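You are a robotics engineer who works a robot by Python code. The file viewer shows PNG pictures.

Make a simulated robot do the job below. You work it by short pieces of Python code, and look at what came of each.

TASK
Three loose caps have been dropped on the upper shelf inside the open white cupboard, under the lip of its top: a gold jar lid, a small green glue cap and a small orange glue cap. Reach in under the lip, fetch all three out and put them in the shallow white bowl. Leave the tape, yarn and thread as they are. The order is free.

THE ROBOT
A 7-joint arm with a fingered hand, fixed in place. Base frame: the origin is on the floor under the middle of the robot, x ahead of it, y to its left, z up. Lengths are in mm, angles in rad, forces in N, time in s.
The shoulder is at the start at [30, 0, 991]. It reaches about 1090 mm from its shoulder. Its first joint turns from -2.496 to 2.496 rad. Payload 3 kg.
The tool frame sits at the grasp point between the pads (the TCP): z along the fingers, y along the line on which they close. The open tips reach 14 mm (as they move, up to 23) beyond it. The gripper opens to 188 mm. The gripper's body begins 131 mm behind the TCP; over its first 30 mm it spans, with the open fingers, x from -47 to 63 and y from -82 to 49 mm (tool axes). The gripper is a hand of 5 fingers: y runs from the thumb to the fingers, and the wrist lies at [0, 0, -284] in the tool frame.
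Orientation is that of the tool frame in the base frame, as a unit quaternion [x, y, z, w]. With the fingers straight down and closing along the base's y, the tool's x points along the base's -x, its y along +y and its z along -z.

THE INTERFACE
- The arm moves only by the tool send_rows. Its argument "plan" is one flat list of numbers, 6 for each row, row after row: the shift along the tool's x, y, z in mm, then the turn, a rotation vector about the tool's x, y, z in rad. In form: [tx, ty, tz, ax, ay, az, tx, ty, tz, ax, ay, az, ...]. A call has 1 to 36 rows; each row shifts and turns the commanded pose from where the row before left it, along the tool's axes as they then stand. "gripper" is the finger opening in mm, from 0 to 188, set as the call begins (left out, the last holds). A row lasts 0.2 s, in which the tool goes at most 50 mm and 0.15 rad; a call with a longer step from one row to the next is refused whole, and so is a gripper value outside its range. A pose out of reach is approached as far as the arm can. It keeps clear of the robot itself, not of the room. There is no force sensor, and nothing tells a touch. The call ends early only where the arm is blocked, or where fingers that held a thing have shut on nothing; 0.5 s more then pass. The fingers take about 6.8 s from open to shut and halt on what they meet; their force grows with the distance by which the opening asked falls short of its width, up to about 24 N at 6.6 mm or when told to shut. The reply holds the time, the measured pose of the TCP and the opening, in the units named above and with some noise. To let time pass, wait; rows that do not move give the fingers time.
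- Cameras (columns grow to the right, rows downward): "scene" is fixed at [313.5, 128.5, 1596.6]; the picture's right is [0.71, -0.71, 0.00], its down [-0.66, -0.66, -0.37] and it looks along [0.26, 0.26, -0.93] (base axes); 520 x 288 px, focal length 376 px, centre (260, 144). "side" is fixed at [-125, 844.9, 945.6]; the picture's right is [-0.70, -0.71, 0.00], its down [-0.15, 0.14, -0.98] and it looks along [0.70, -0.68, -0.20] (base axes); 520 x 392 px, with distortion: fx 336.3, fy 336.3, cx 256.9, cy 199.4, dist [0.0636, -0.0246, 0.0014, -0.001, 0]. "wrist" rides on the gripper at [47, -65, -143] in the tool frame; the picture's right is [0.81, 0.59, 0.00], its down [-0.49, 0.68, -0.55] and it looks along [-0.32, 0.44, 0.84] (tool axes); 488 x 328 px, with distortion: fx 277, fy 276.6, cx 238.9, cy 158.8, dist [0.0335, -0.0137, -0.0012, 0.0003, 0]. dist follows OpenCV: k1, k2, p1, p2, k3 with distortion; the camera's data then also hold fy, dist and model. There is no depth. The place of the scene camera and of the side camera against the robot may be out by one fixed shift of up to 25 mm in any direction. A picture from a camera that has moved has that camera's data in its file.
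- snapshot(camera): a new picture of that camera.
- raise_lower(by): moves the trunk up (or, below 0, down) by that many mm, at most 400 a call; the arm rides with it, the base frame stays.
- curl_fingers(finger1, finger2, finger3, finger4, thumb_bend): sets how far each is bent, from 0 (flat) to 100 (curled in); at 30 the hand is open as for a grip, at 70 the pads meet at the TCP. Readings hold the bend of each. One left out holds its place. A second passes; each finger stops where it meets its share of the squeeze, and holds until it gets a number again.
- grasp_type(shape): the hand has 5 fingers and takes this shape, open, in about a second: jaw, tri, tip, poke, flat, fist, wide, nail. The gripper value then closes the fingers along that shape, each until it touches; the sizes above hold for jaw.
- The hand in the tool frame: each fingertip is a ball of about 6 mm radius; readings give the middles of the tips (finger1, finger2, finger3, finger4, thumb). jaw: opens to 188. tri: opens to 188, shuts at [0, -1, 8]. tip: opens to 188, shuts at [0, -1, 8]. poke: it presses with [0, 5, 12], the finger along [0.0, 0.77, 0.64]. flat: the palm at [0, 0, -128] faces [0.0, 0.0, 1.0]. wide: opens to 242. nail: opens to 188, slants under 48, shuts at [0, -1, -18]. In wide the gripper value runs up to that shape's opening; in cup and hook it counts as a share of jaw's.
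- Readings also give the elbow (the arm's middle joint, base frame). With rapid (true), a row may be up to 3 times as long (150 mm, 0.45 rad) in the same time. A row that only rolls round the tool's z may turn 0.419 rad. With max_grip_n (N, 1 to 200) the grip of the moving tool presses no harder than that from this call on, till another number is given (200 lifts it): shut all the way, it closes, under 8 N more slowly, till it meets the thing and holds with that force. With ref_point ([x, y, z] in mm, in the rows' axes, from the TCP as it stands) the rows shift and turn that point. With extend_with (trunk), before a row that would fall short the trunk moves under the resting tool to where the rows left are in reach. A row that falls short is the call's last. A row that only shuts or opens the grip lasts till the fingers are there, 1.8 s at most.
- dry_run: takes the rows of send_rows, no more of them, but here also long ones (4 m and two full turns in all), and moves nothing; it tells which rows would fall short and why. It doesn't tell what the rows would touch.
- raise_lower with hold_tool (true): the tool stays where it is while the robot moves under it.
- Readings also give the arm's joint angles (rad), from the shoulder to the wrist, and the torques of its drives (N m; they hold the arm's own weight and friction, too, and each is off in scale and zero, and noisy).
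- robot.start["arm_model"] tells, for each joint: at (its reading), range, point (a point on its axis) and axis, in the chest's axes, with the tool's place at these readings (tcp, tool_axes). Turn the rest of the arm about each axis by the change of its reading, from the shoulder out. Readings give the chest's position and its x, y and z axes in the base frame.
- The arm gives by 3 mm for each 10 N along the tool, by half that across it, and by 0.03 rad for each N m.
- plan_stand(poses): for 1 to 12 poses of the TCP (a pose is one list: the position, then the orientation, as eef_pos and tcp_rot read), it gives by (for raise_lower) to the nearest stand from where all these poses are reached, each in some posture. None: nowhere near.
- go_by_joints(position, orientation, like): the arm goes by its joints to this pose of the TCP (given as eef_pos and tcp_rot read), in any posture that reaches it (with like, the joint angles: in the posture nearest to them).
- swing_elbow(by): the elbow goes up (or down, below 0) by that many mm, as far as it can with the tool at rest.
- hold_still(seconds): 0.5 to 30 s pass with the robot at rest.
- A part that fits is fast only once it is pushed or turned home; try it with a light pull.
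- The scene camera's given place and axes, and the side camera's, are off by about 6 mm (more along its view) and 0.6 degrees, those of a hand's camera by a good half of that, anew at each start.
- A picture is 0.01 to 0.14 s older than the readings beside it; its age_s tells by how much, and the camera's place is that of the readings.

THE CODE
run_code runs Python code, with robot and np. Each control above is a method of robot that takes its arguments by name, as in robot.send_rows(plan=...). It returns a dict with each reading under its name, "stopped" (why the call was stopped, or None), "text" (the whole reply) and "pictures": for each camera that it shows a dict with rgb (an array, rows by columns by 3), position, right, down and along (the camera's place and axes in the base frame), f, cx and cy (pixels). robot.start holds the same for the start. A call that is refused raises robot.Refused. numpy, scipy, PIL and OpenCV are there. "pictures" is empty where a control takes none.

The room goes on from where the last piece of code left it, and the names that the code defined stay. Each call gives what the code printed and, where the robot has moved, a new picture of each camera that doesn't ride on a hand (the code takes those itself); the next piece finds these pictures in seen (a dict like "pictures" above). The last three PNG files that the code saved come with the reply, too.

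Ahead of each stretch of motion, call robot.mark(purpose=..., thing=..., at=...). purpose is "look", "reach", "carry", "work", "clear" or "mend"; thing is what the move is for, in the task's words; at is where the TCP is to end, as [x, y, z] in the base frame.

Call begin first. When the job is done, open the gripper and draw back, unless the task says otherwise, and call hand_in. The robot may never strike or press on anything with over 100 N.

Request:
begin()

```text
The code runs in /workdir/runs/start0.
time: 0.0
eef_pos: [541.8, 138.6, 1124.1]
tcp_rot: [0.0, 1.0, 0.0, -0.001]
width: 187.7
shape: jaw
bend: [30.0, 30.0, 30.0, 30.0, 30.0]
fingertips: [[95.7, -31.4, 7.5], [59.1, 80.9, 7.8], [-58.4, 81.5, 7.9], [-94.7, -30.6, 7.1], [-0.7, -99.5, 7.5]]
joint angles: [-0.447, 0.274, 0.099, 0.061, -0.152, 0.686, -1.342]
joint torques: [0.0, -14.18, -2.34, -3.25, -0.29, -0.13, 0.09]
elbow: [344.7, 90.9, 1410.4]
trunk travel left (down, up): [-99.0, 391.0]
chest position: [-0.9, -0.0, 1076.6]
chest axes: [[1.0, 0.0004, 0.0], [-0.0004, 1.0, 0.0], [0.0, 0.0, 1.0]]
at 0 s; pictures: scene, side
```

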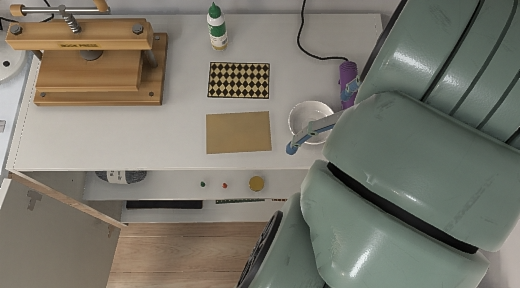

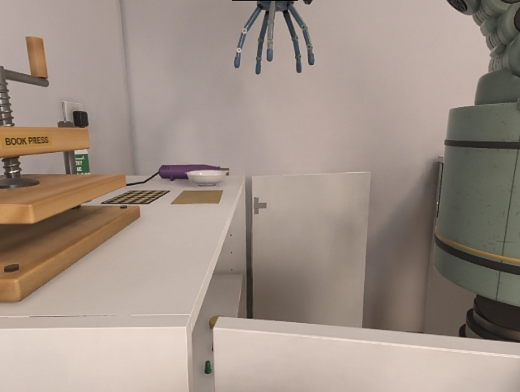

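```python
import numpy as np, cv2
from PIL import Image
s=robot.start
for k,v in s.items():
    if k not in('pictures',): print(k, v)
for c,p in s['pictures'].items():
    print(c,{k:v for k,v in p.items() if k!='rgb'})
def save(p,name,scale=3,box=None):
    im=p['rgb'] if isinstance(p,dict) else p
    if box: im=im[box[1]:box[3],box[0]:box[2]]
    im=cv2.resize(im,None,fx=scale,fy=scale,interpolation=cv2.INTER_CUBIC)
    Image.fromarray(im).save(name)
save(s['pictures']['scene'],'a.png',3)
save(s['pictures']['side'],'b.png',3)
r=robot.snapshot(camera='wrist')
print(r['text'])
w=r['pictures']['wrist']
print({k:v for k,v in w.items() if k!='rgb'})
save(w,'c.png',3)
```

```text
stopped None
text time: 0.0
eef_pos: [541.8, 138.6, 1124.1]
tcp_rot: [0.0, 1.0, 0.0, -0.001]
width: 187.7
shape: jaw
bend: [30.0, 30.0, 30.0, 30.0, 30.0]
fingertips: [[95.7, -31.4, 7.5], [59.1, 80.9, 7.8], [-58.4, 81.5, 7.9], [-94.7, -30.6, 7.1], [-0.7, -99.5, 7.5]]
joint angles: [-0.447, 0.274, 0.099, 0.061, -0.152, 0.686, -1.342]
joint torques: [0.0, -14.18, -2.34, -3.25, -0.29, -0.13, 0.09]
elbow: [344.7, 90.9, 1410.4]
trunk travel left (down, up): [-99.0, 391.0]
chest position: [-0.9, -0.0, 1076.6]
chest axes: [[1.0, 0.0004, 0.0], [-0.0004, 1.0, 0.0], [0.0, 0.0, 1.0]]
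time 0.0
eef_pos [541.8, 138.6, 1124.1]
tcp_rot [0.0, 1.0, 0.0, -0.001]
width 187.7
shape jaw
bend [30.0, 30.0, 30.0, 30.0, 30.0]
fingertips [[95.7, -31.4, 7.5], [59.1, 80.9, 7.8], [-58.4, 81.5, 7.9], [-94.7, -30.6, 7.1], [-0.7, -99.5, 7.5]]
joint angles [-0.447, 0.274, 0.099, 0.061, -0.152, 0.686, -1.342]
joint torques [0.0, -14.18, -2.34, -3.25, -0.29, -0.13, 0.09]
elbow [344.7, 90.9, 1410.4]
trunk travel left (down, up) [-99.0, 391.0]
chest position [-0.9, -0.0, 1076.6]
chest axes [[1.0, 0.0004, 0.0], [-0.0004, 1.0, 0.0], [0.0, 0.0, 1.0]]
arm_model {'at': [-0.44698, 0.27471, 0.09931, 0.06161, -0.15202, 0.68539, -1.34233], 'range': [[-2.46091, 2.46091], [-0.41888, 0.64577], [-0.62832, 0.62832], [-0.29671, 0.64577], [-2.86234, 2.86234], [-0.68068, 0.68068], [-3.00197, 3.00197]], 'point': [[30.0, 0.0, -85.0], [73.4, 20.8, 110.0], [156.0, 53.7, 192.2], [346.5, 92.3, 336.1], [398.7, 104.5, 364.4], [542.4, 138.0, 331.8], [542.4, 138.0, 271.8]], 'axis': [[0.0, 0.0, -1.0], [-1.2966, 2.7053, 0.0], [1.2251, 0.5871, -1.4678], [-1.1728, 3.7865, 0.5358], [0.8614, 0.2008, 0.4666], [-0.681, 2.9217, 0.0], [0.0, 0.0, -1.0]], 'slides': [False, False, False, False, False, False, False], 'tcp': [542.4, 138.0, 47.9], 'tool_axes': [[-1.0, -0.0004, 0.0], [-0.0004, 1.0, 0.0], [0.0, 0.0, -1.0]]}
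scene {'position': array([ 313.5,  128.5, 1596.6]), 'right': array([ 0.7057, -0.7085,  0.    ]), 'down': array([-0.6575, -0.655 , -0.3723]), 'along': array([ 0.2638,  0.2628, -0.9281]), 'f': 376.0, 'cx': 260.0, 'cy': 144.0, 'age_s': 0.071}
wrist {'position': array([ 495. ,   73. , 1266.8]), 'right': array([-8.097e-01,  5.869e-01, -7.000e-04]), 'down': array([0.4917, 0.6791, 0.545 ]), 'along': array([ 0.3202,  0.4409, -0.8384]), 'f': 277.0, 'cx': 238.9, 'cy': 158.8, 'fy': 276.6, 'dist': array([ 0.0335, -0.0137, -0.0012,  0.0003,  0.    ]), 'model': 'radial', 'age_s': 0.083}
side {'position': array([-125. ,  844.9,  945.6]), 'right': array([-0.6996, -0.7145,  0.    ]), 'down': array([-0.1458,  0.1428, -0.979 ]), 'along': array([ 0.6994, -0.6849, -0.2041]), 'f': 336.3, 'cx': 256.9, 'cy': 199.4, 'fy': 336.3, 'dist': array([ 0.0636, -0.0246,  0.0014, -0.001 ,  0.    ]), 'model': 'radial', 'age_s': 0.081}
taken
{'position': array([ 495. ,   73. , 1266.8]), 'right': array([-8.097e-01,  5.869e-01, -7.000e-04]), 'down': array([0.4917, 0.6791, 0.545 ]), 'along': array([ 0.3202,  0.4409, -0.8384]), 'f': 277.0, 'cx': 238.9, 'cy': 158.8, 'fy': 276.6, 'dist': array([ 0.0335, -0.0137, -0.0012,  0.0003,  0.    ]), 'model': 'radial', 'age_s': 0.083}
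at 0 s; pictures: a.png, b.png, c.png
```

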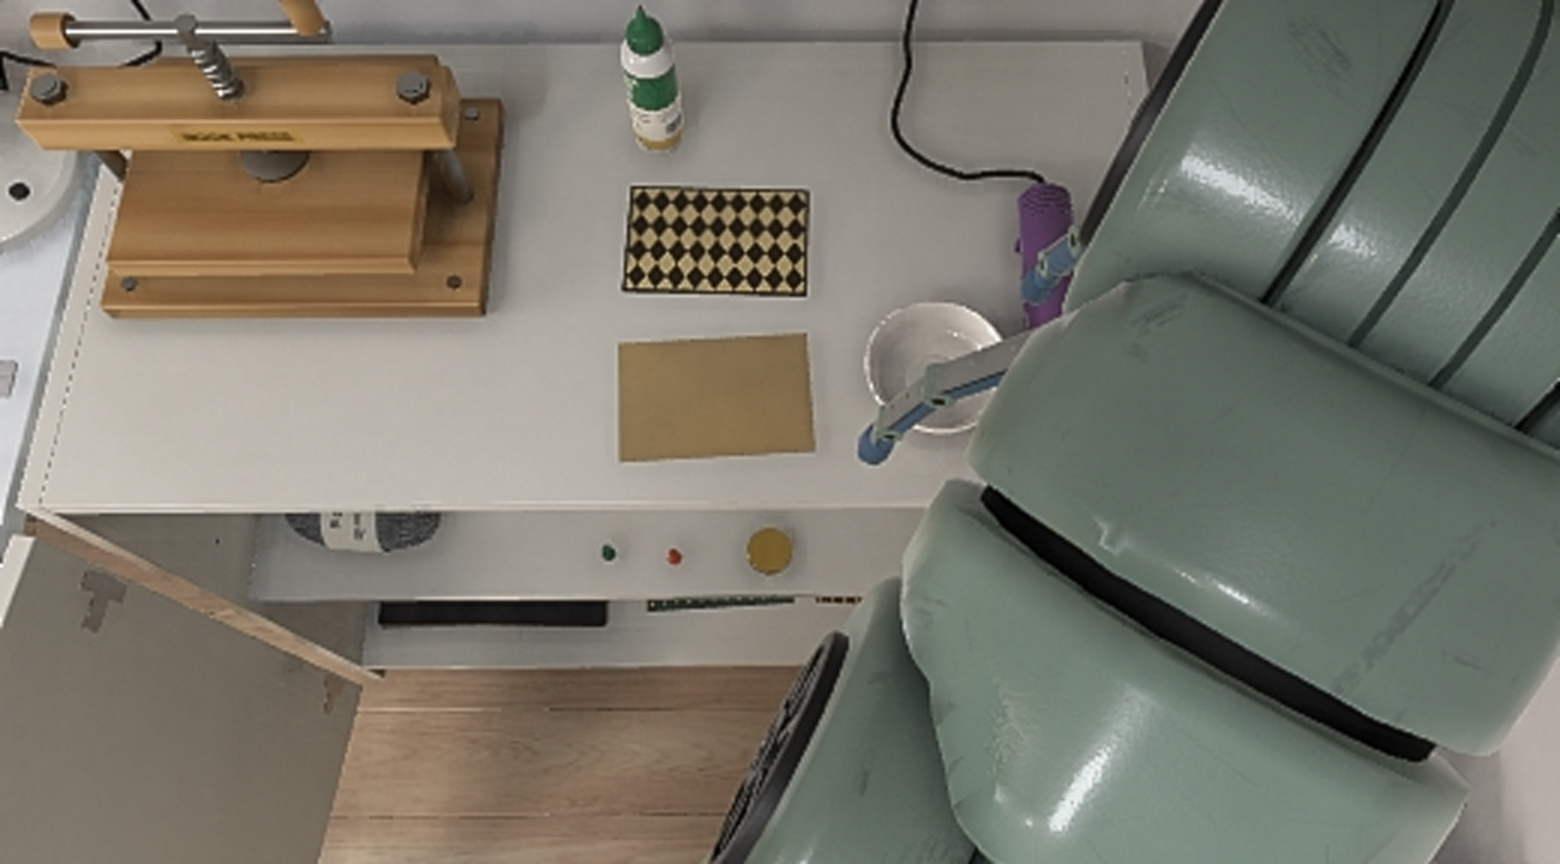

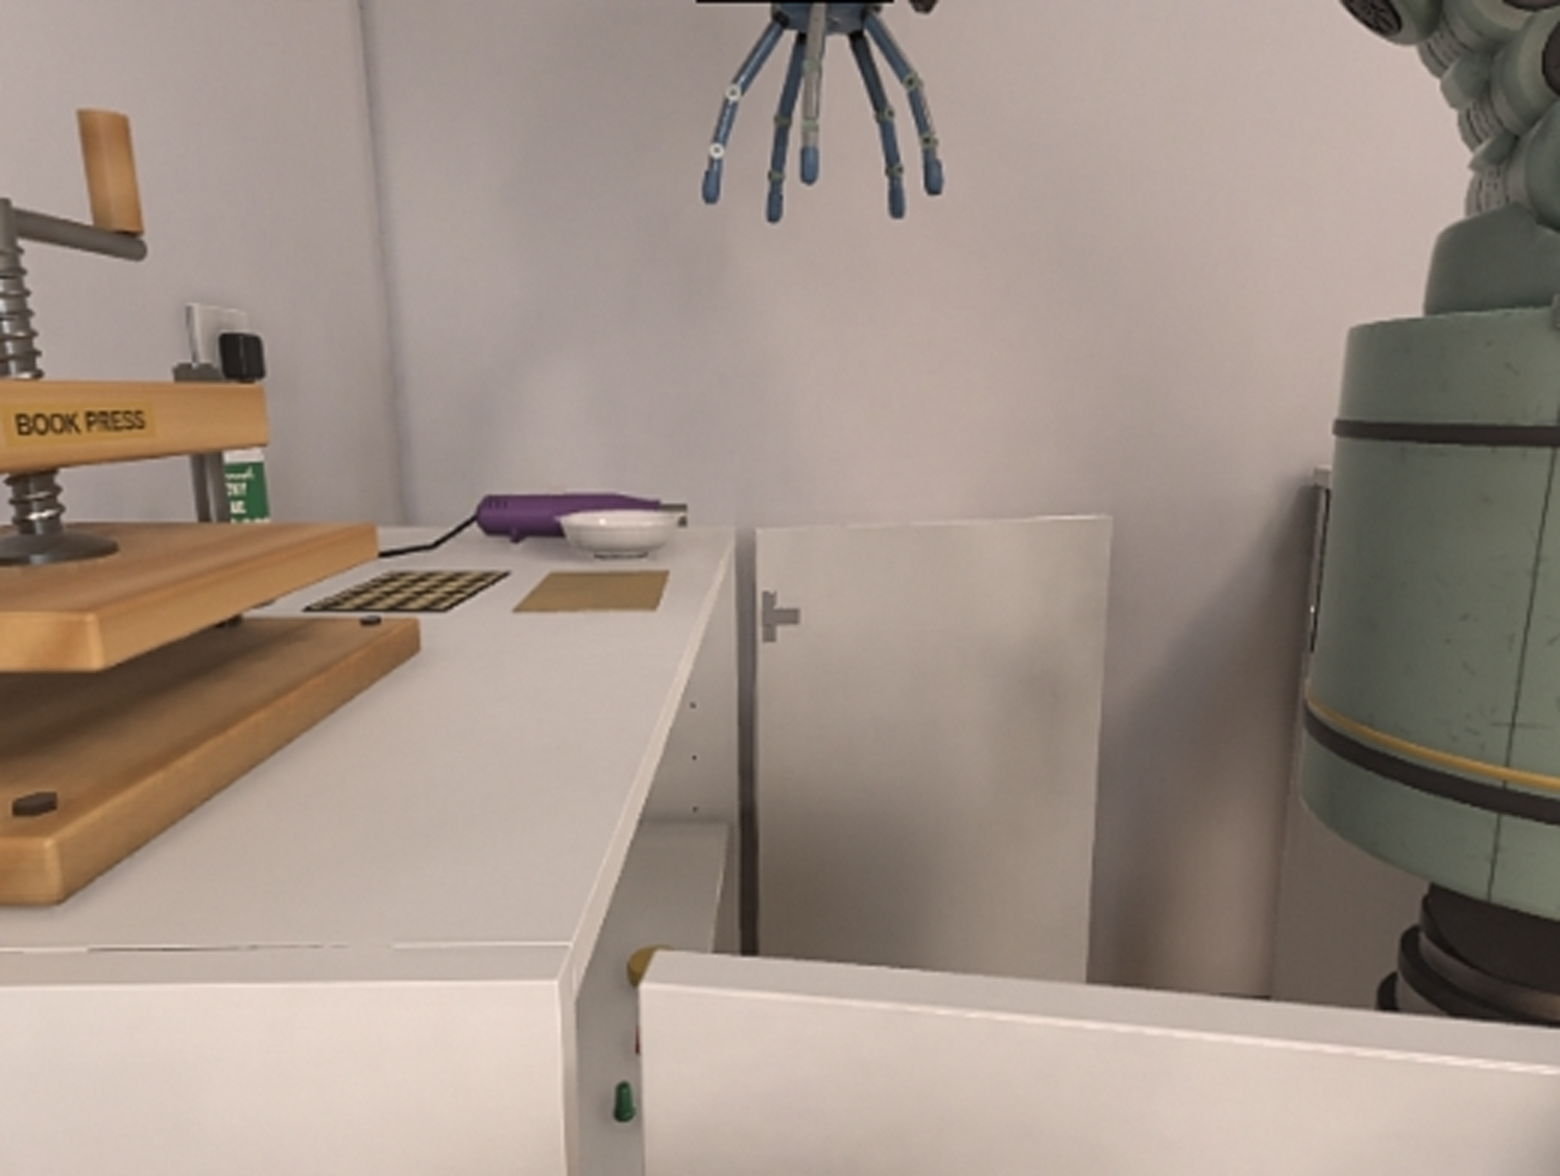

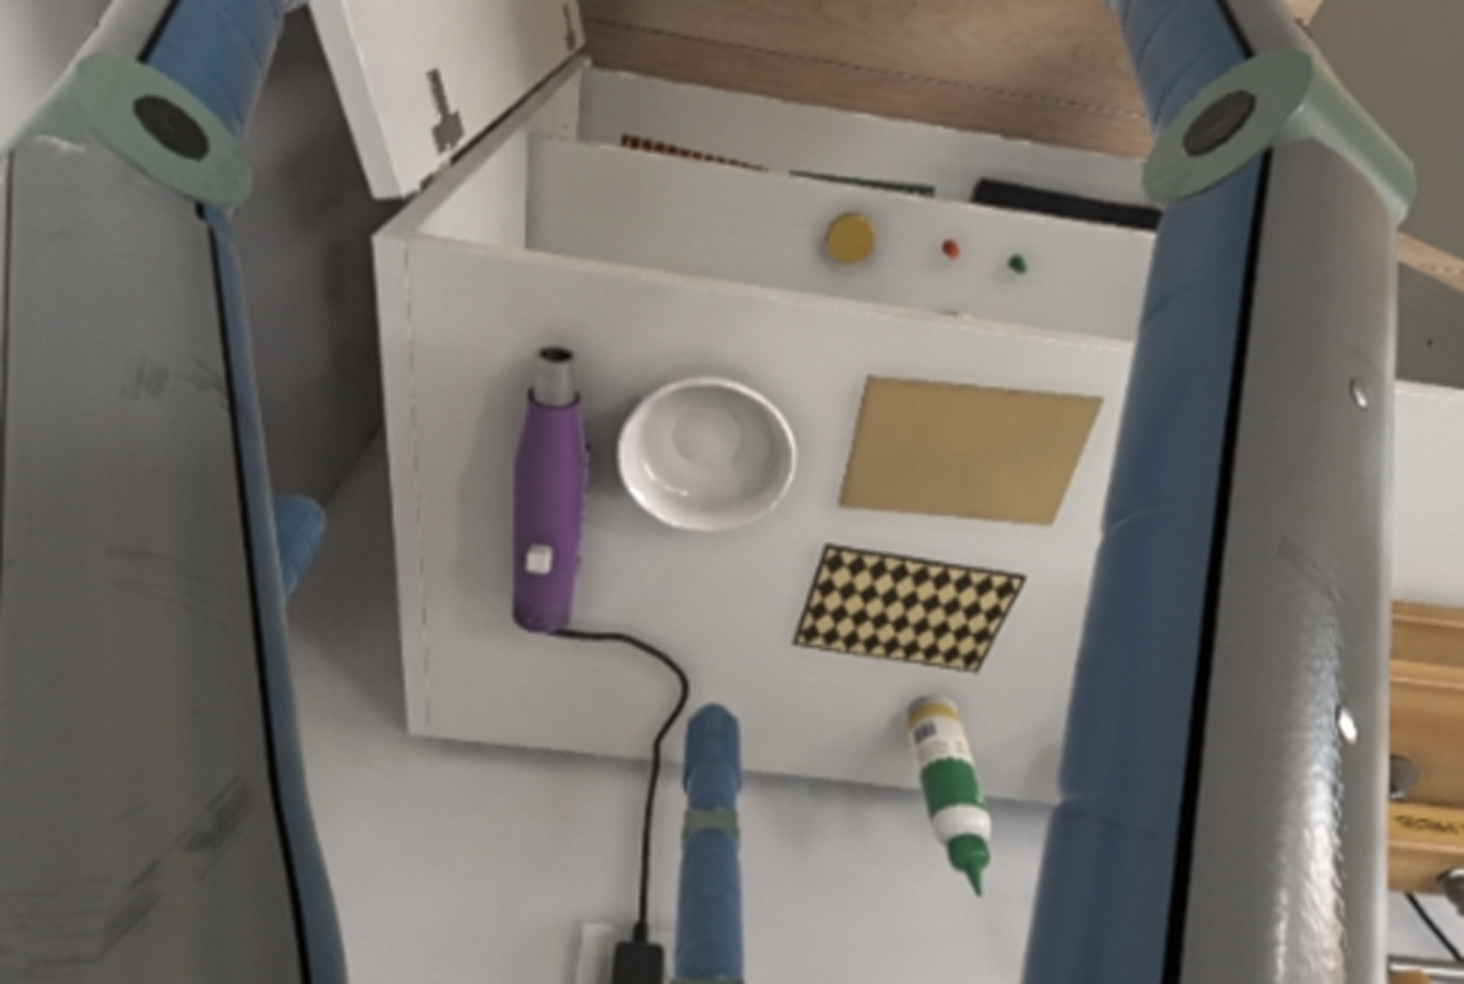

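```python
from scipy.spatial.transform import Rotation as Rot
P0={'scene':s['pictures']['scene'],'side':s['pictures']['side'],'wrist':w}
def avg(cam,n=8):
    ps=[robot.snapshot(camera=cam)['pictures'][cam] for i in range(n)]
    p=dict(ps[-1]); p['rgb']=np.mean([q['rgb'].astype(float) for q in ps],0).round().astype(np.uint8)
    for k in('position','right','down','along'): p[k]=np.mean([q[k] for q in ps],0)
    return p
for c in P0: P0[c]=avg(c)
def Kd(p):
    return np.array([[p['f'],0,p['cx']],[0,p.get('fy',p['f']),p['cy']],[0,0,1.]]),np.array(p.get('dist',np.zeros(5)),float)
def Rc(p): return np.array([p['right'],p['down'],p['along']])
def ray(p,uv):
    K,d=Kd(p)
    n=cv2.undistortPoints(np.array([[uv]],float),K,d)[0,0]
    v=Rc(p).T@np.array([n[0],n[1],1.]); return np.array(p['position'],float),v/np.linalg.norm(v)
def proj(p,X):
    K,d=Kd(p); X=np.atleast_2d(np.array(X,float))
    Y=(X-p['position'])@Rc(p).T
    return cv2.projectPoints(Y,np.zeros(3),np.zeros(3),K,d)[0][:,0]
def onz(p,uv,z):
    o,v=ray(p,uv); return o+v*(z-o[2])/v[2]
def tri(obs):
    A=np.zeros((3,3));b=np.zeros(3);rs=[ray(p,uv) for p,uv in obs]
    for o,v in rs:
        M=np.eye(3)-np.outer(v,v);A+=M;b+=M@o
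    X=np.linalg.solve(A,b)
    return X,[float(np.linalg.norm(np.cross(X-o,v))) for o,v in rs]
def zoom(p,name,box,scale=8,step=10,pts=None,gain=1):
    im=(p['rgb'] if isinstance(p,dict) else p)[box[1]:box[3],box[0]:box[2]]
    im=np.clip(im.astype(float)*gain,0,255).astype(np.uint8)
    im=cv2.resize(im,None,fx=scale,fy=scale,interpolation=cv2.INTER_CUBIC).copy()
    for u in range((box[0]+step-1)//step*step,box[2],step):
        x=int((u-box[0]+.5)*scale); cv2.line(im,(x,0),(x,8),(255,0,0),1); cv2.putText(im,str(u),(x-12,20),0,.4,(255,0,0),1)
        for v in range((box[1]+step-1)//step*step,box[3],step):
            y=int((v-box[1]+.5)*scale); cv2.circle(im,(x,y),1,(255,0,0),-1)
    for v in range((box[1]+step-1)//step*step,box[3],step):
        y=int((v-box[1]+.5)*scale); cv2.line(im,(0,y),(8,y),(255,0,0),1); cv2.putText(im,str(v),(10,y+4),0,.4,(255,0,0),1)
    if pts is not None:
        for u,v in pts:
            cv2.drawMarker(im,(int((u-box[0]+.5)*scale),int((v-box[1]+.5)*scale)),(0,255,255),cv2.MARKER_CROSS,10,1)
    Image.fromarray(im).save(name)
def tips_base(r):
    return Rot.from_quat(r['tcp_rot']).apply(np.array(r['fingertips']))+r['eef_pos']
T=tips_base(s)
print(T); print(proj(P0['side'],T)); print(proj(P0['scene'],T)); print(proj(P0['wrist'],T))
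zoom(P0['scene'],'a.png',(180,40,380,220),7,pts=proj(P0['scene'],T))
zoom(P0['side'],'b.png',(90,30,330,230),6,pts=proj(P0['side'],T))
zoom(P0['wrist'],'c.png',(110,20,390,260),5,pts=proj(P0['wrist'],T))
```

```text
[[ 446.08519141  107.2        1116.79141481]
 [ 482.68451822  219.5        1116.41821548]
 [ 600.18408322  220.1        1116.08321592]
 [ 636.48561061  108.         1116.81061439]
 [ 542.48499862   39.1        1116.598615  ]]
[[306.6377477   60.41653608]
 [265.84436665  56.34956036]
 [233.88641511  63.11071475]
 [254.74751295  69.67848265]
 [294.33596858  68.57229006]]
[[346.0665429  227.49464263]
 [300.15913938 149.79708405]
 [354.68735243  96.04360266]
 [433.60814583 129.45721868]
 [435.32173069 211.57996866]]
[[373.6301081  -27.18300501]
 [382.58185151 175.84690643]
 [240.47697043 244.41351771]
 [ 98.4107614  176.03407276]
 [108.9411171  -23.15720548]]
at 0 s; pictures: a.png, b.png, c.png
```

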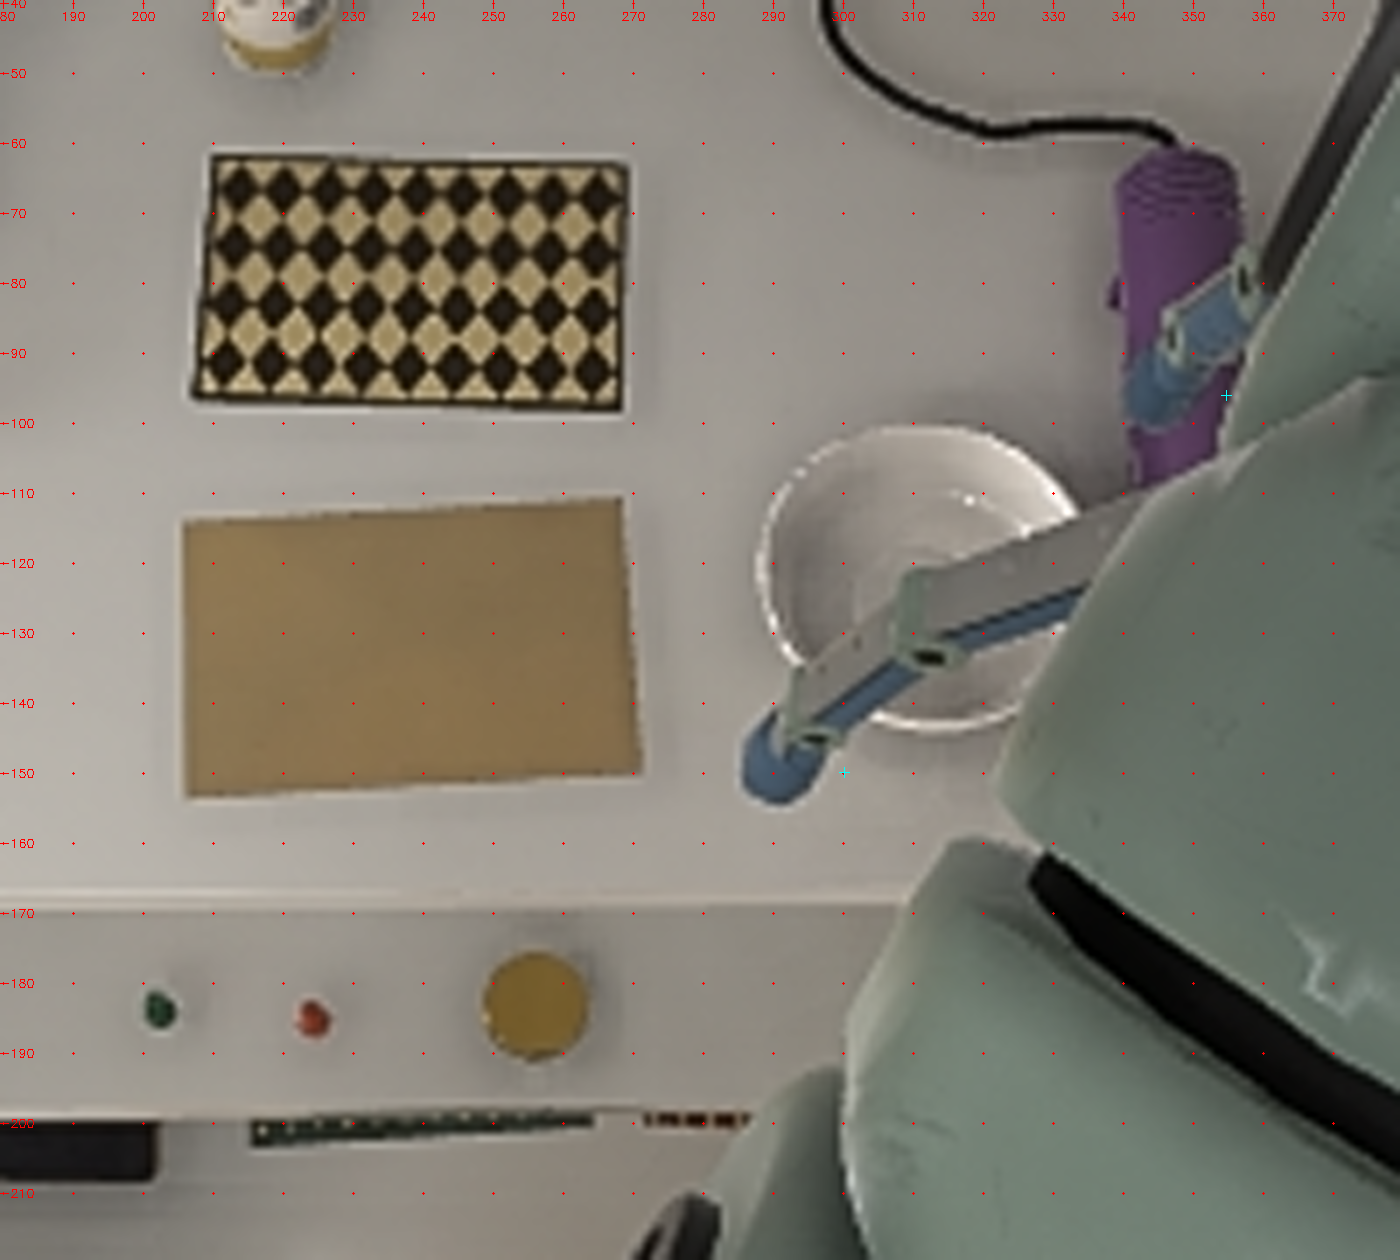

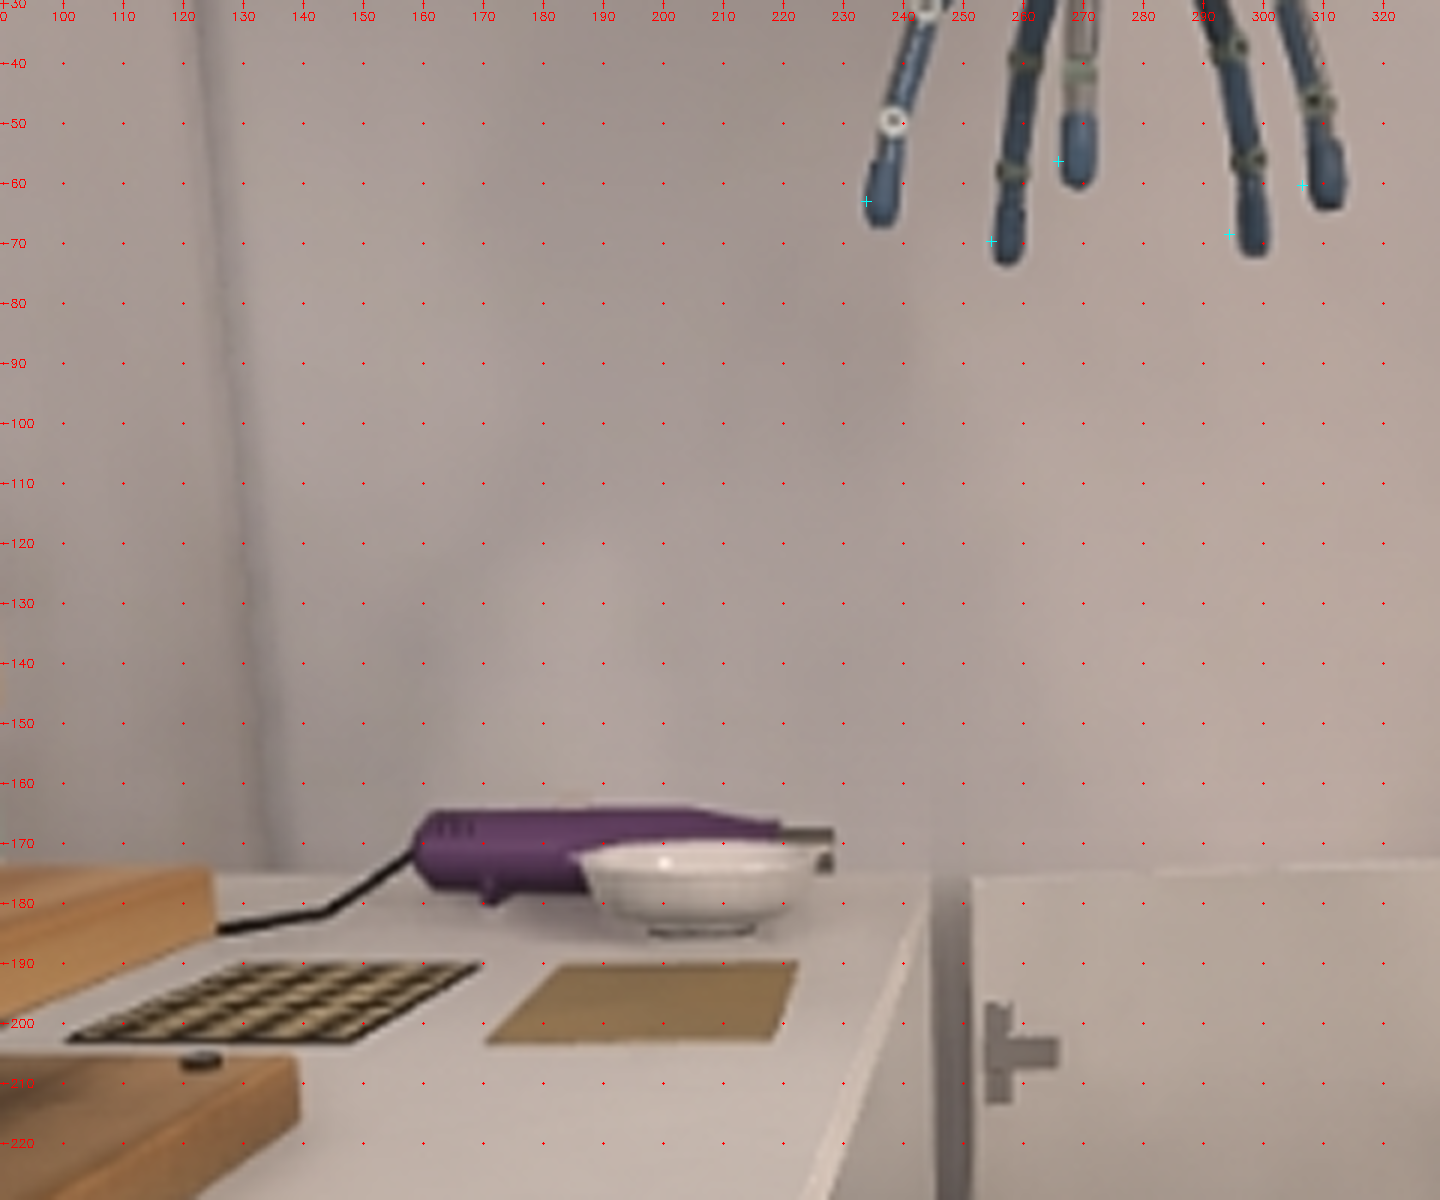

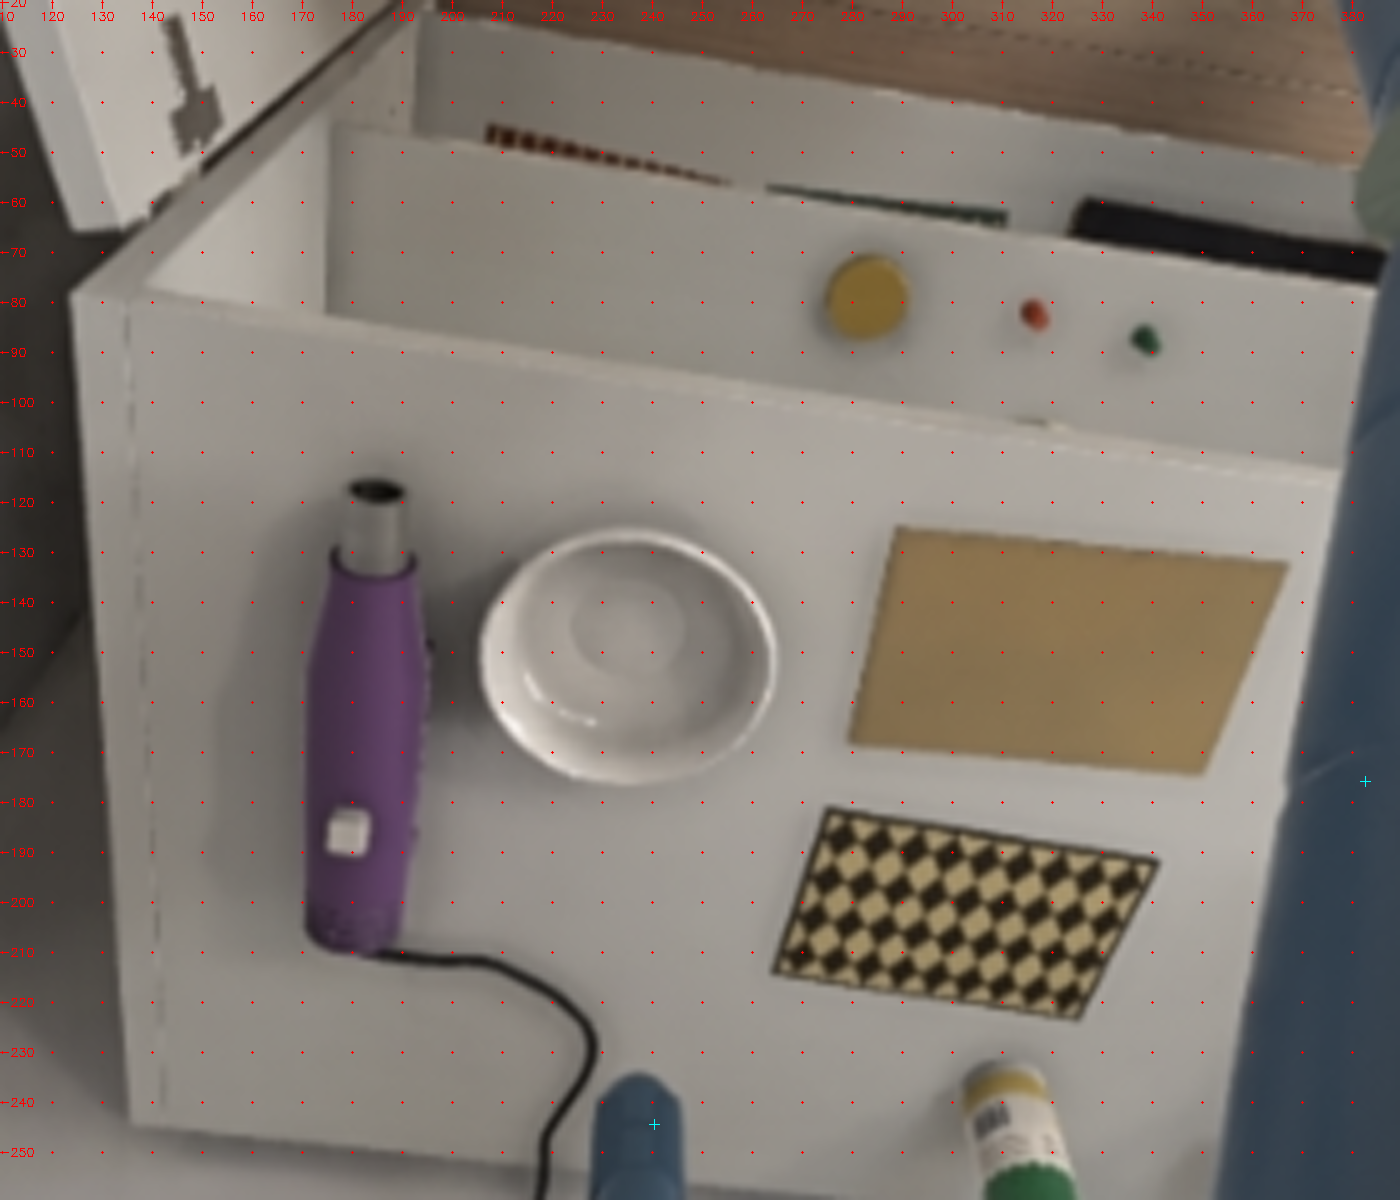

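```python
zoom(P0['side'],'a.png',(170,260,290,392),9)
zoom(P0['scene'],'b.png',(0,150,200,288),7)
zoom(P0['side'],'c.png',(220,150,460,350),6)
```

```text
at 0 s; pictures: a.png, b.png, c.png
```

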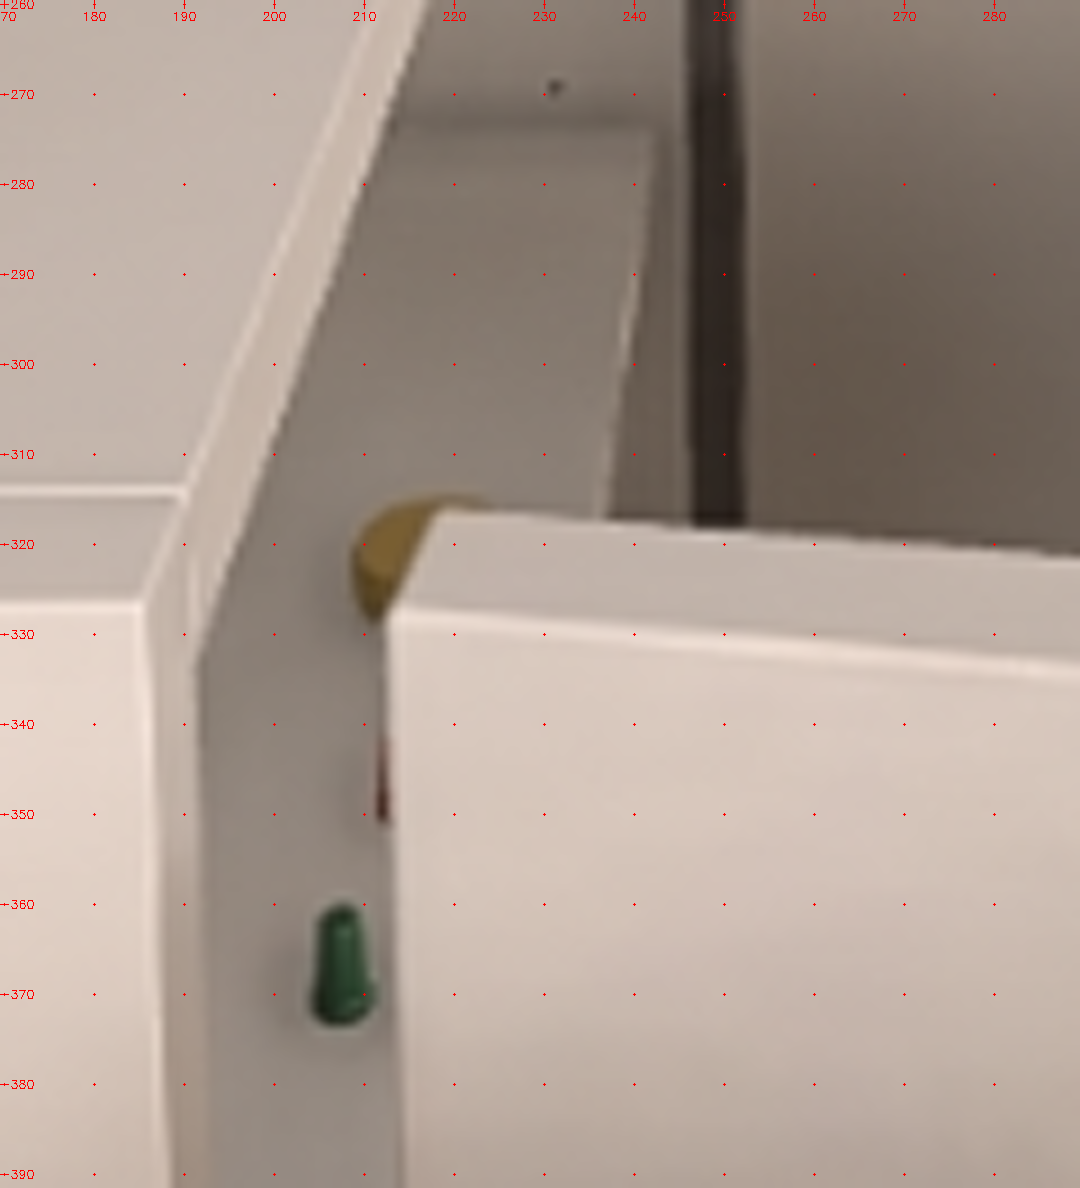

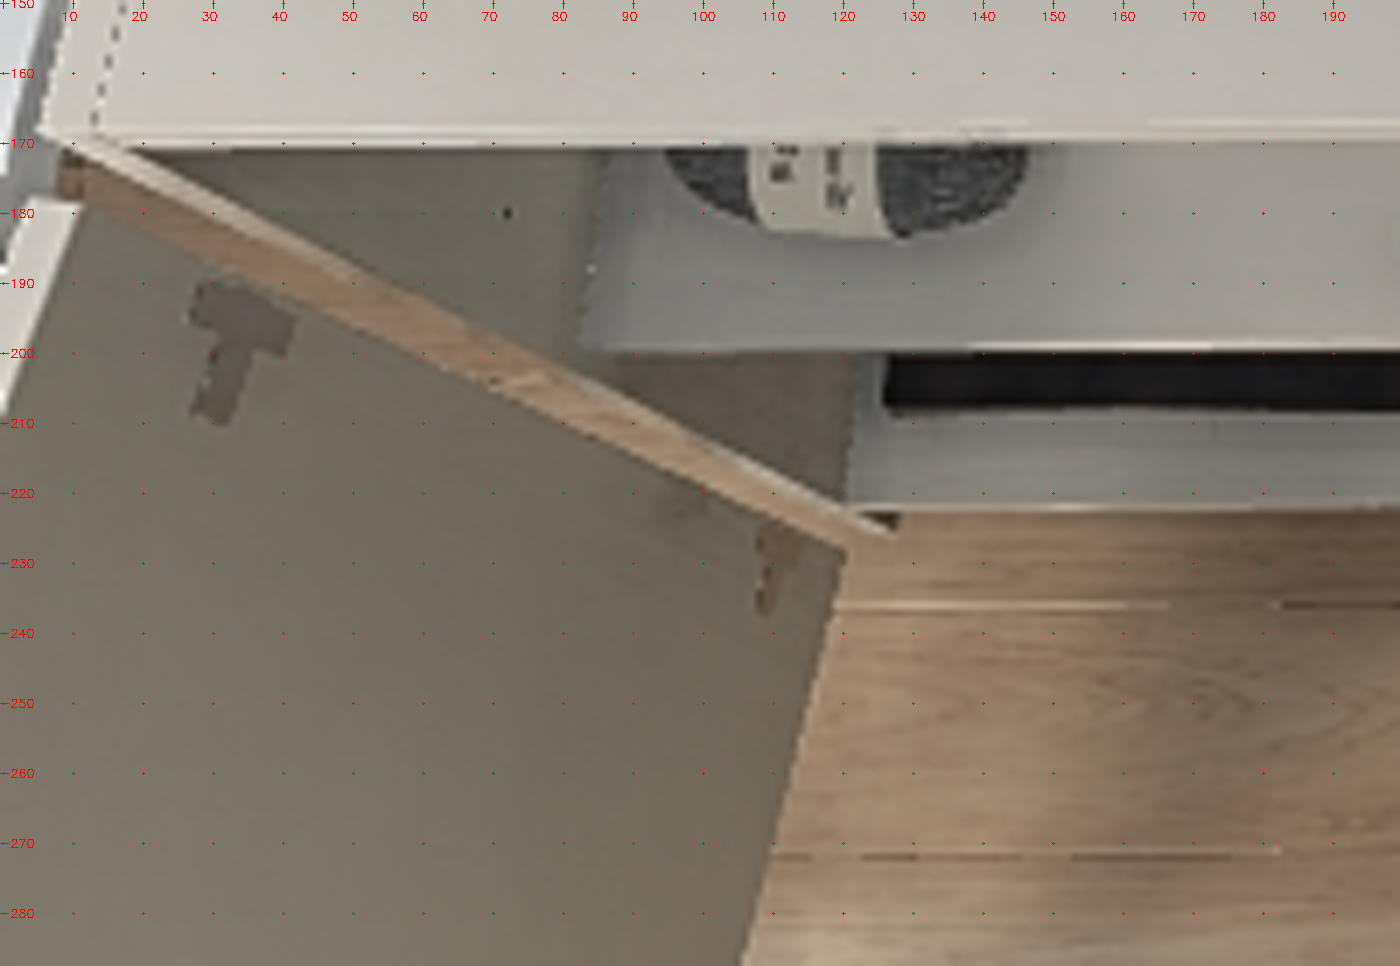

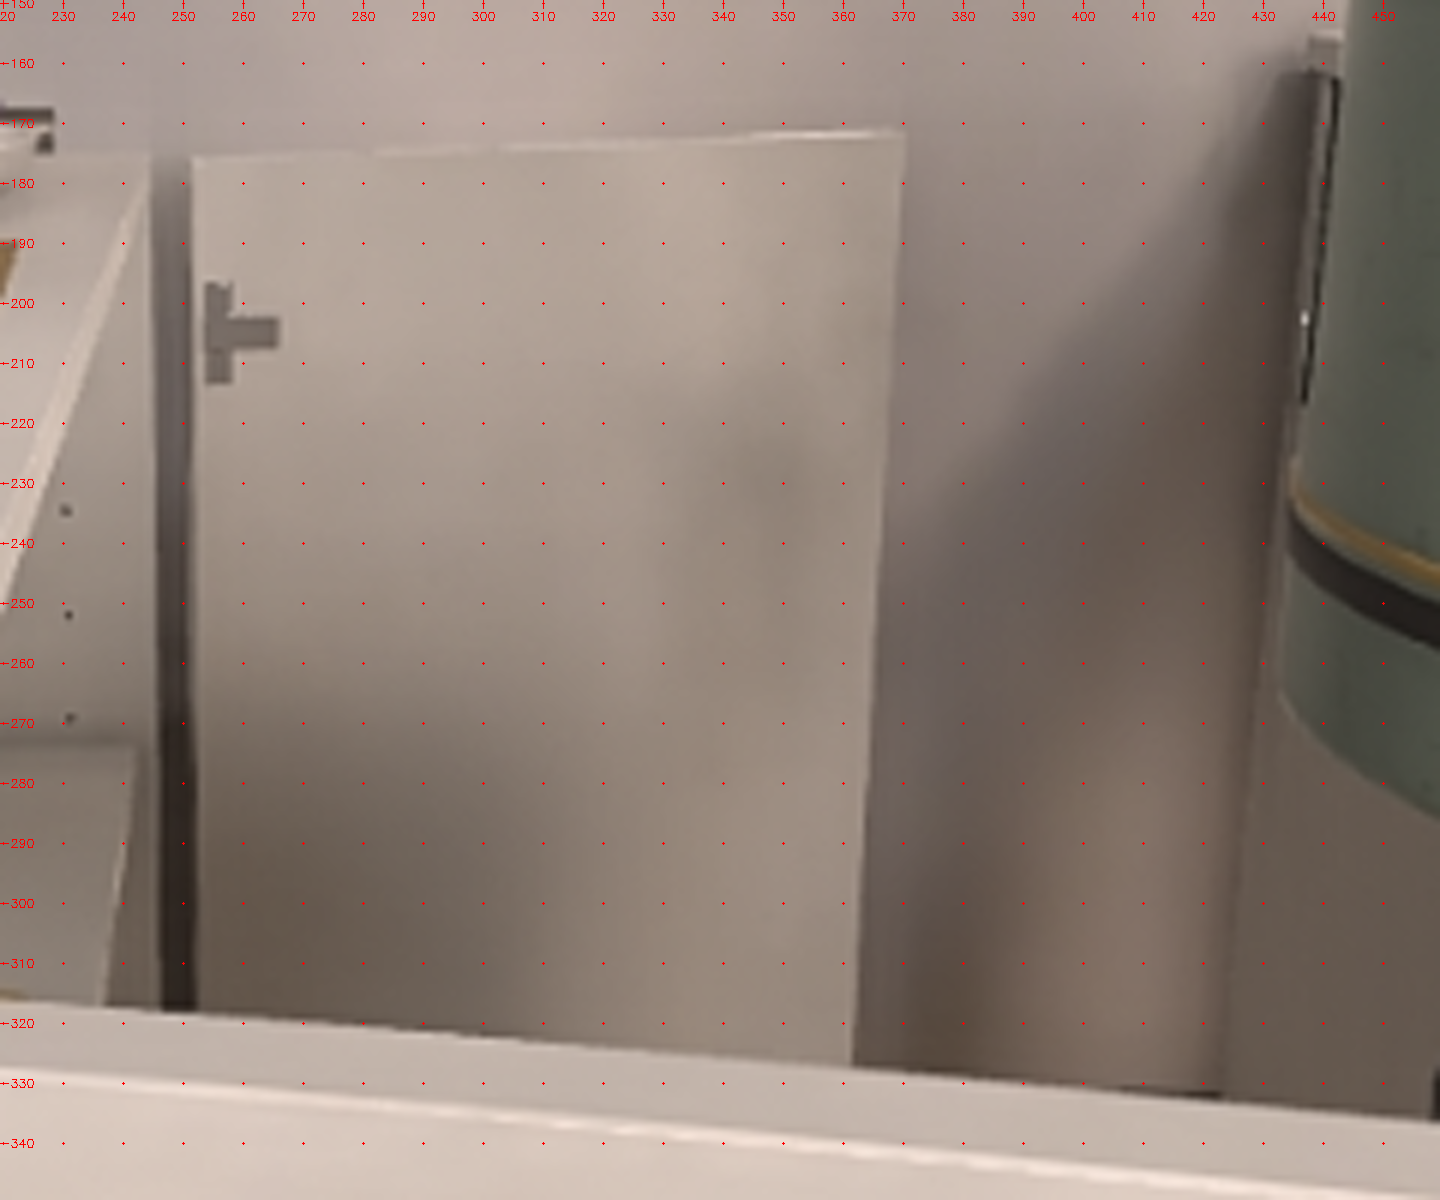

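```python
from scipy.optimize import least_squares
F={
'pBL':dict(scene=(205.7,114),side=(170,203.5),wrist=(350.2,174.6)),
'pBR':dict(scene=(268.5,110.6),side=(182.7,190.2),wrist=(279.2,168.3)),
'pFR':dict(scene=(271.3,150),side=(222.6,189.6),wrist=(288.6,124.7)),
'pFL':dict(scene=(206.1,153.6),side=(218.2,202.8),wrist=(367.5,132)),
'cBL':dict(scene=(209.6,61.6),side=(99.5,203.4),wrist=(325.6,223.7)),
'cBR':dict(scene=(269.4,62.9),side=(131,190),wrist=(263.6,214.2)),
'cFR':dict(scene=(268.5,98.4),side=(170.3,189.8),wrist=(274.7,180.7)),
'cFL':dict(scene=(206.8,96.8),side=(148.5,203.4),wrist=(341.7,191.5)),
'tFL':dict(scene=(5,168.3),side=(185.5,326.7)),
'tFR':dict(wrist=(123.8,78),side=(244.5,175)),
'green':dict(scene=(202.3,183.8),wrist=(338.6,87.3),side=(207.5,367)),
'gold':dict(scene=(256,183.2),wrist=(283.1,79.5),side=(219.5,320)),
'orange':dict(scene=(224.2,185.1),wrist=(316.5,82.6),side=(214.6,346)),
'sFR':dict(wrist=(175.5,44),side=(242.2,273.5)),
'doorL':dict(scene=(11.5,178.7),side=(218,316.2)),
}
known=[('side',T[0],(310.7,61.7)),('side',T[1],(269.2,58)),('side',T[2],(236.3,64.7)),('side',T[3],(257.2,71.3)),('side',T[4],(298.5,69.9)),
('scene',T[1],(290.7,149.5)),('scene',T[2],(344.5,96.5)),('wrist',T[2],(237.3,243))]
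def adj(p,dt,dr,sh=np.zeros(3)):
    q=dict(p);R=Rc(p);q['position']=np.array(p['position'])+R.T@dt+sh
    R2=Rot.from_rotvec(dr).as_matrix()@R
    q['right'],q['down'],q['along']=R2;return q
names=list(F)
X0=np.array([tri([(P0[c],uv) for c,uv in F[n].items()])[0] for n in names])
def cams(x):
    return {'scene':adj(P0['scene'],x[3:6],x[6:9],x[:3]),'side':adj(P0['side'],x[9:12],x[12:15],x[:3]),'wrist':adj(P0['wrist'],x[15:18],x[18:21])}
def res(x):
    C=cams(x);X=x[21:].reshape(-1,3);r=[x[:3]/12,x[3:6]/[3,3,5],x[6:9]/.006,x[9:12]/[3,3,5],x[12:15]/.006,x[15:18]/[2,2,3],x[18:21]/.004]
    for n,Xi in zip(names,X):
        for c,uv in F[n].items(): r.append((proj(C[c],Xi)[0]-uv)/.5)
    for c,Xi,uv in known: r.append((proj(C[c],Xi)[0]-uv)/(.5 if c!='wrist' else 1.))
    z=X[:10,2]; r.append((z-z.mean())/1.)
    return np.concatenate(r)
sol=least_squares(res,np.r_[np.zeros(21),X0.ravel()],x_scale='jac')
np.set_printoptions(precision=3,suppress=True,linewidth=160)
print(sol.cost,sol.x[:21]);C0=cams(sol.x);XX=dict(zip(names,sol.x[21:].reshape(-1,3)))
sd=np.sqrt(np.diag(np.linalg.inv(sol.jac.T@sol.jac)))
for i,n in enumerate(names):print(n,XX[n],sd[21+3*i:24+3*i])
u=XX['tFR']-XX['tFL'];u[2]=0;print(np.linalg.norm(u));u/=np.linalg.norm(u);n_=np.array([-u[1],u[0],0]);print(u,n_,np.degrees(np.arctan2(n_[1],n_[0])))
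B=np.array([u,n_,[0,0,1]])
for n in names:print(n,B@XX[n])
```

```text
11.501176581699607 [10.599 -7.765  9.113 -0.346  0.088 -1.956  0.01   0.001 -0.004 -0.456 -0.187  3.191  0.002  0.007 -0.002  1.904  0.792  0.591  0.003 -0.001  0.   ]
pBL [508.801 488.036 801.726] [1.292 1.645 1.736]
pBR [619.664 388.268 802.087] [1.284 1.409 1.756]
pFR [553.359 313.656 802.239] [1.108 1.253 1.725]
pFL [442.253 413.523 801.824] [1.207 1.479 1.693]
cBL [614.441 589.549 801.512] [1.569 1.953 1.817]
cBR [716.25  478.326 802.092] [1.638 1.686 1.811]
cFR [643.403 410.064 802.44 ] [1.361 1.469 1.768]
cFL [541.725 519.477 801.891] [1.359 1.73  1.759]
tFL [100.778 708.459 801.697] [2.345 2.605 1.906]
tFR [733.755  77.322 801.482] [1.769 1.677 1.799]
green [416.598 470.964 460.062] [1.835 2.099 3.327]
gold [535.142 350.549 464.974] [1.827 1.942 3.332]
orange [462.132 418.9   460.226] [1.806 2.021 3.317]
sFR [726.816  98.709 451.8  ] [2.557 2.35  3.863]
doorL [ 97.693 678.938 799.369] [2.322 2.57  2.016]
893.8640176128566
[ 0.708 -0.706  0.   ] [0.706 0.708 0.   ] 45.08342910034854
pBL [ 15.709 704.848 801.726]
pBR [164.659 712.477 802.087]
pFR [170.388 612.825 802.239]
pFL [ 21.196 605.094 801.824]
cBL [ 18.841 851.323 801.512]
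cBR [169.467 844.447 802.092]
cFR [166.081 744.673 802.44 ]
cFL [ 16.824 750.36  801.891]
tFL [-428.861  572.842  801.697]
tFR [465.003 572.842 801.482]
green [-37.528 627.656 460.062]
gold [131.439 626.087 464.974]
orange [ 31.477 622.938 460.226]
sFR [444.988 583.087 451.8  ]
doorL [-410.202  549.759  799.369]
at 0 s; pictures: none, as the robot has not moved
```

```python
def W(p): return B.T@np.array(p,float)      # cupboard frame -> base
def Cc(p): return (B@np.array(p,float).T).T
def ori(tilt,roll=0,yaw=0):
    # tool z leans into the cupboard by tilt; x toward robot; y=-u
    R0=np.array([[0,-1,0],[-1,0,0],[0,0,-1.]]).T
    R=Rot.from_euler('z',yaw,degrees=True).as_matrix()@Rot.from_euler('x',tilt,degrees=True).as_matrix()@R0@Rot.from_euler('z',roll,degrees=True).as_matrix()
    return Rot.from_matrix(B.T@R)
print(B@ori(30).as_matrix())
for t in (15,20,25,30,35,45,60):
    out=[]
    for nm in('gold','orange','green'):
        p=XX[nm].copy();p[2]=466
        try:
            r=robot.plan_stand(poses=[list(map(float,np.r_[p,ori(t).as_quat()]))]);out.append(r['text'])
        except robot.Refused as e: out.append(str(e))
    print(t,out)
# bowl
for c,pts in dict(scene=[(287.5,121),(311,100.2),(314,144.2)],wrist=[(205.3,151),(265.2,151),(235,125),(235,176.7)]).items():
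    for z in (835,840,845): print(c,z,[Cc(onz(C0[c],q,z)).round(1) for q in pts])
```

```text
[[ 0.    -1.     0.   ]
 [-0.866 -0.     0.5  ]
 [-0.5    0.    -0.866]]
15 ['by: None', 'by: None', 'by: None']
20 ['by: None', 'by: None', 'by: None']
25 ['by: None', 'by: 0.0', 'by: None']
30 ['by: None', 'by: 0.0', 'by: None']
35 ['by: None', 'by: None', 'by: None']
45 ['by: None', 'by: None', 'by: None']
60 ['by: None', 'by: None', 'by: None']
scene 835 [array([206.9, 669.9, 835. ]), array([262.9, 722.2, 835. ]), array([263.4, 613.2, 835. ])]
scene 840 [array([206.4, 667.5, 840. ]), array([262.1, 719.6, 840. ]), array([262.6, 611.3, 840. ])]
scene 845 [array([206. , 665.2, 845. ]), array([261.3, 717. , 845. ]), array([261.9, 609.3, 845. ])]
wrist 835 [array([316.1, 673.4, 835. ]), array([208. , 656.2, 835. ]), array([270.4, 612.8, 835. ]), array([253.8, 722.9, 835. ])]
wrist 840 [array([315.9, 670.2, 840. ]), array([209. , 653.3, 840. ]), array([270.7, 610.4, 840. ]), array([254.3, 719.2, 840. ])]
wrist 845 [array([315.7, 667.1, 845. ]), array([210.1, 650.3, 845. ]), array([271., 608., 845.]), array([254.8, 715.5, 845. ])]
at 0 s; pictures: scene, side
```

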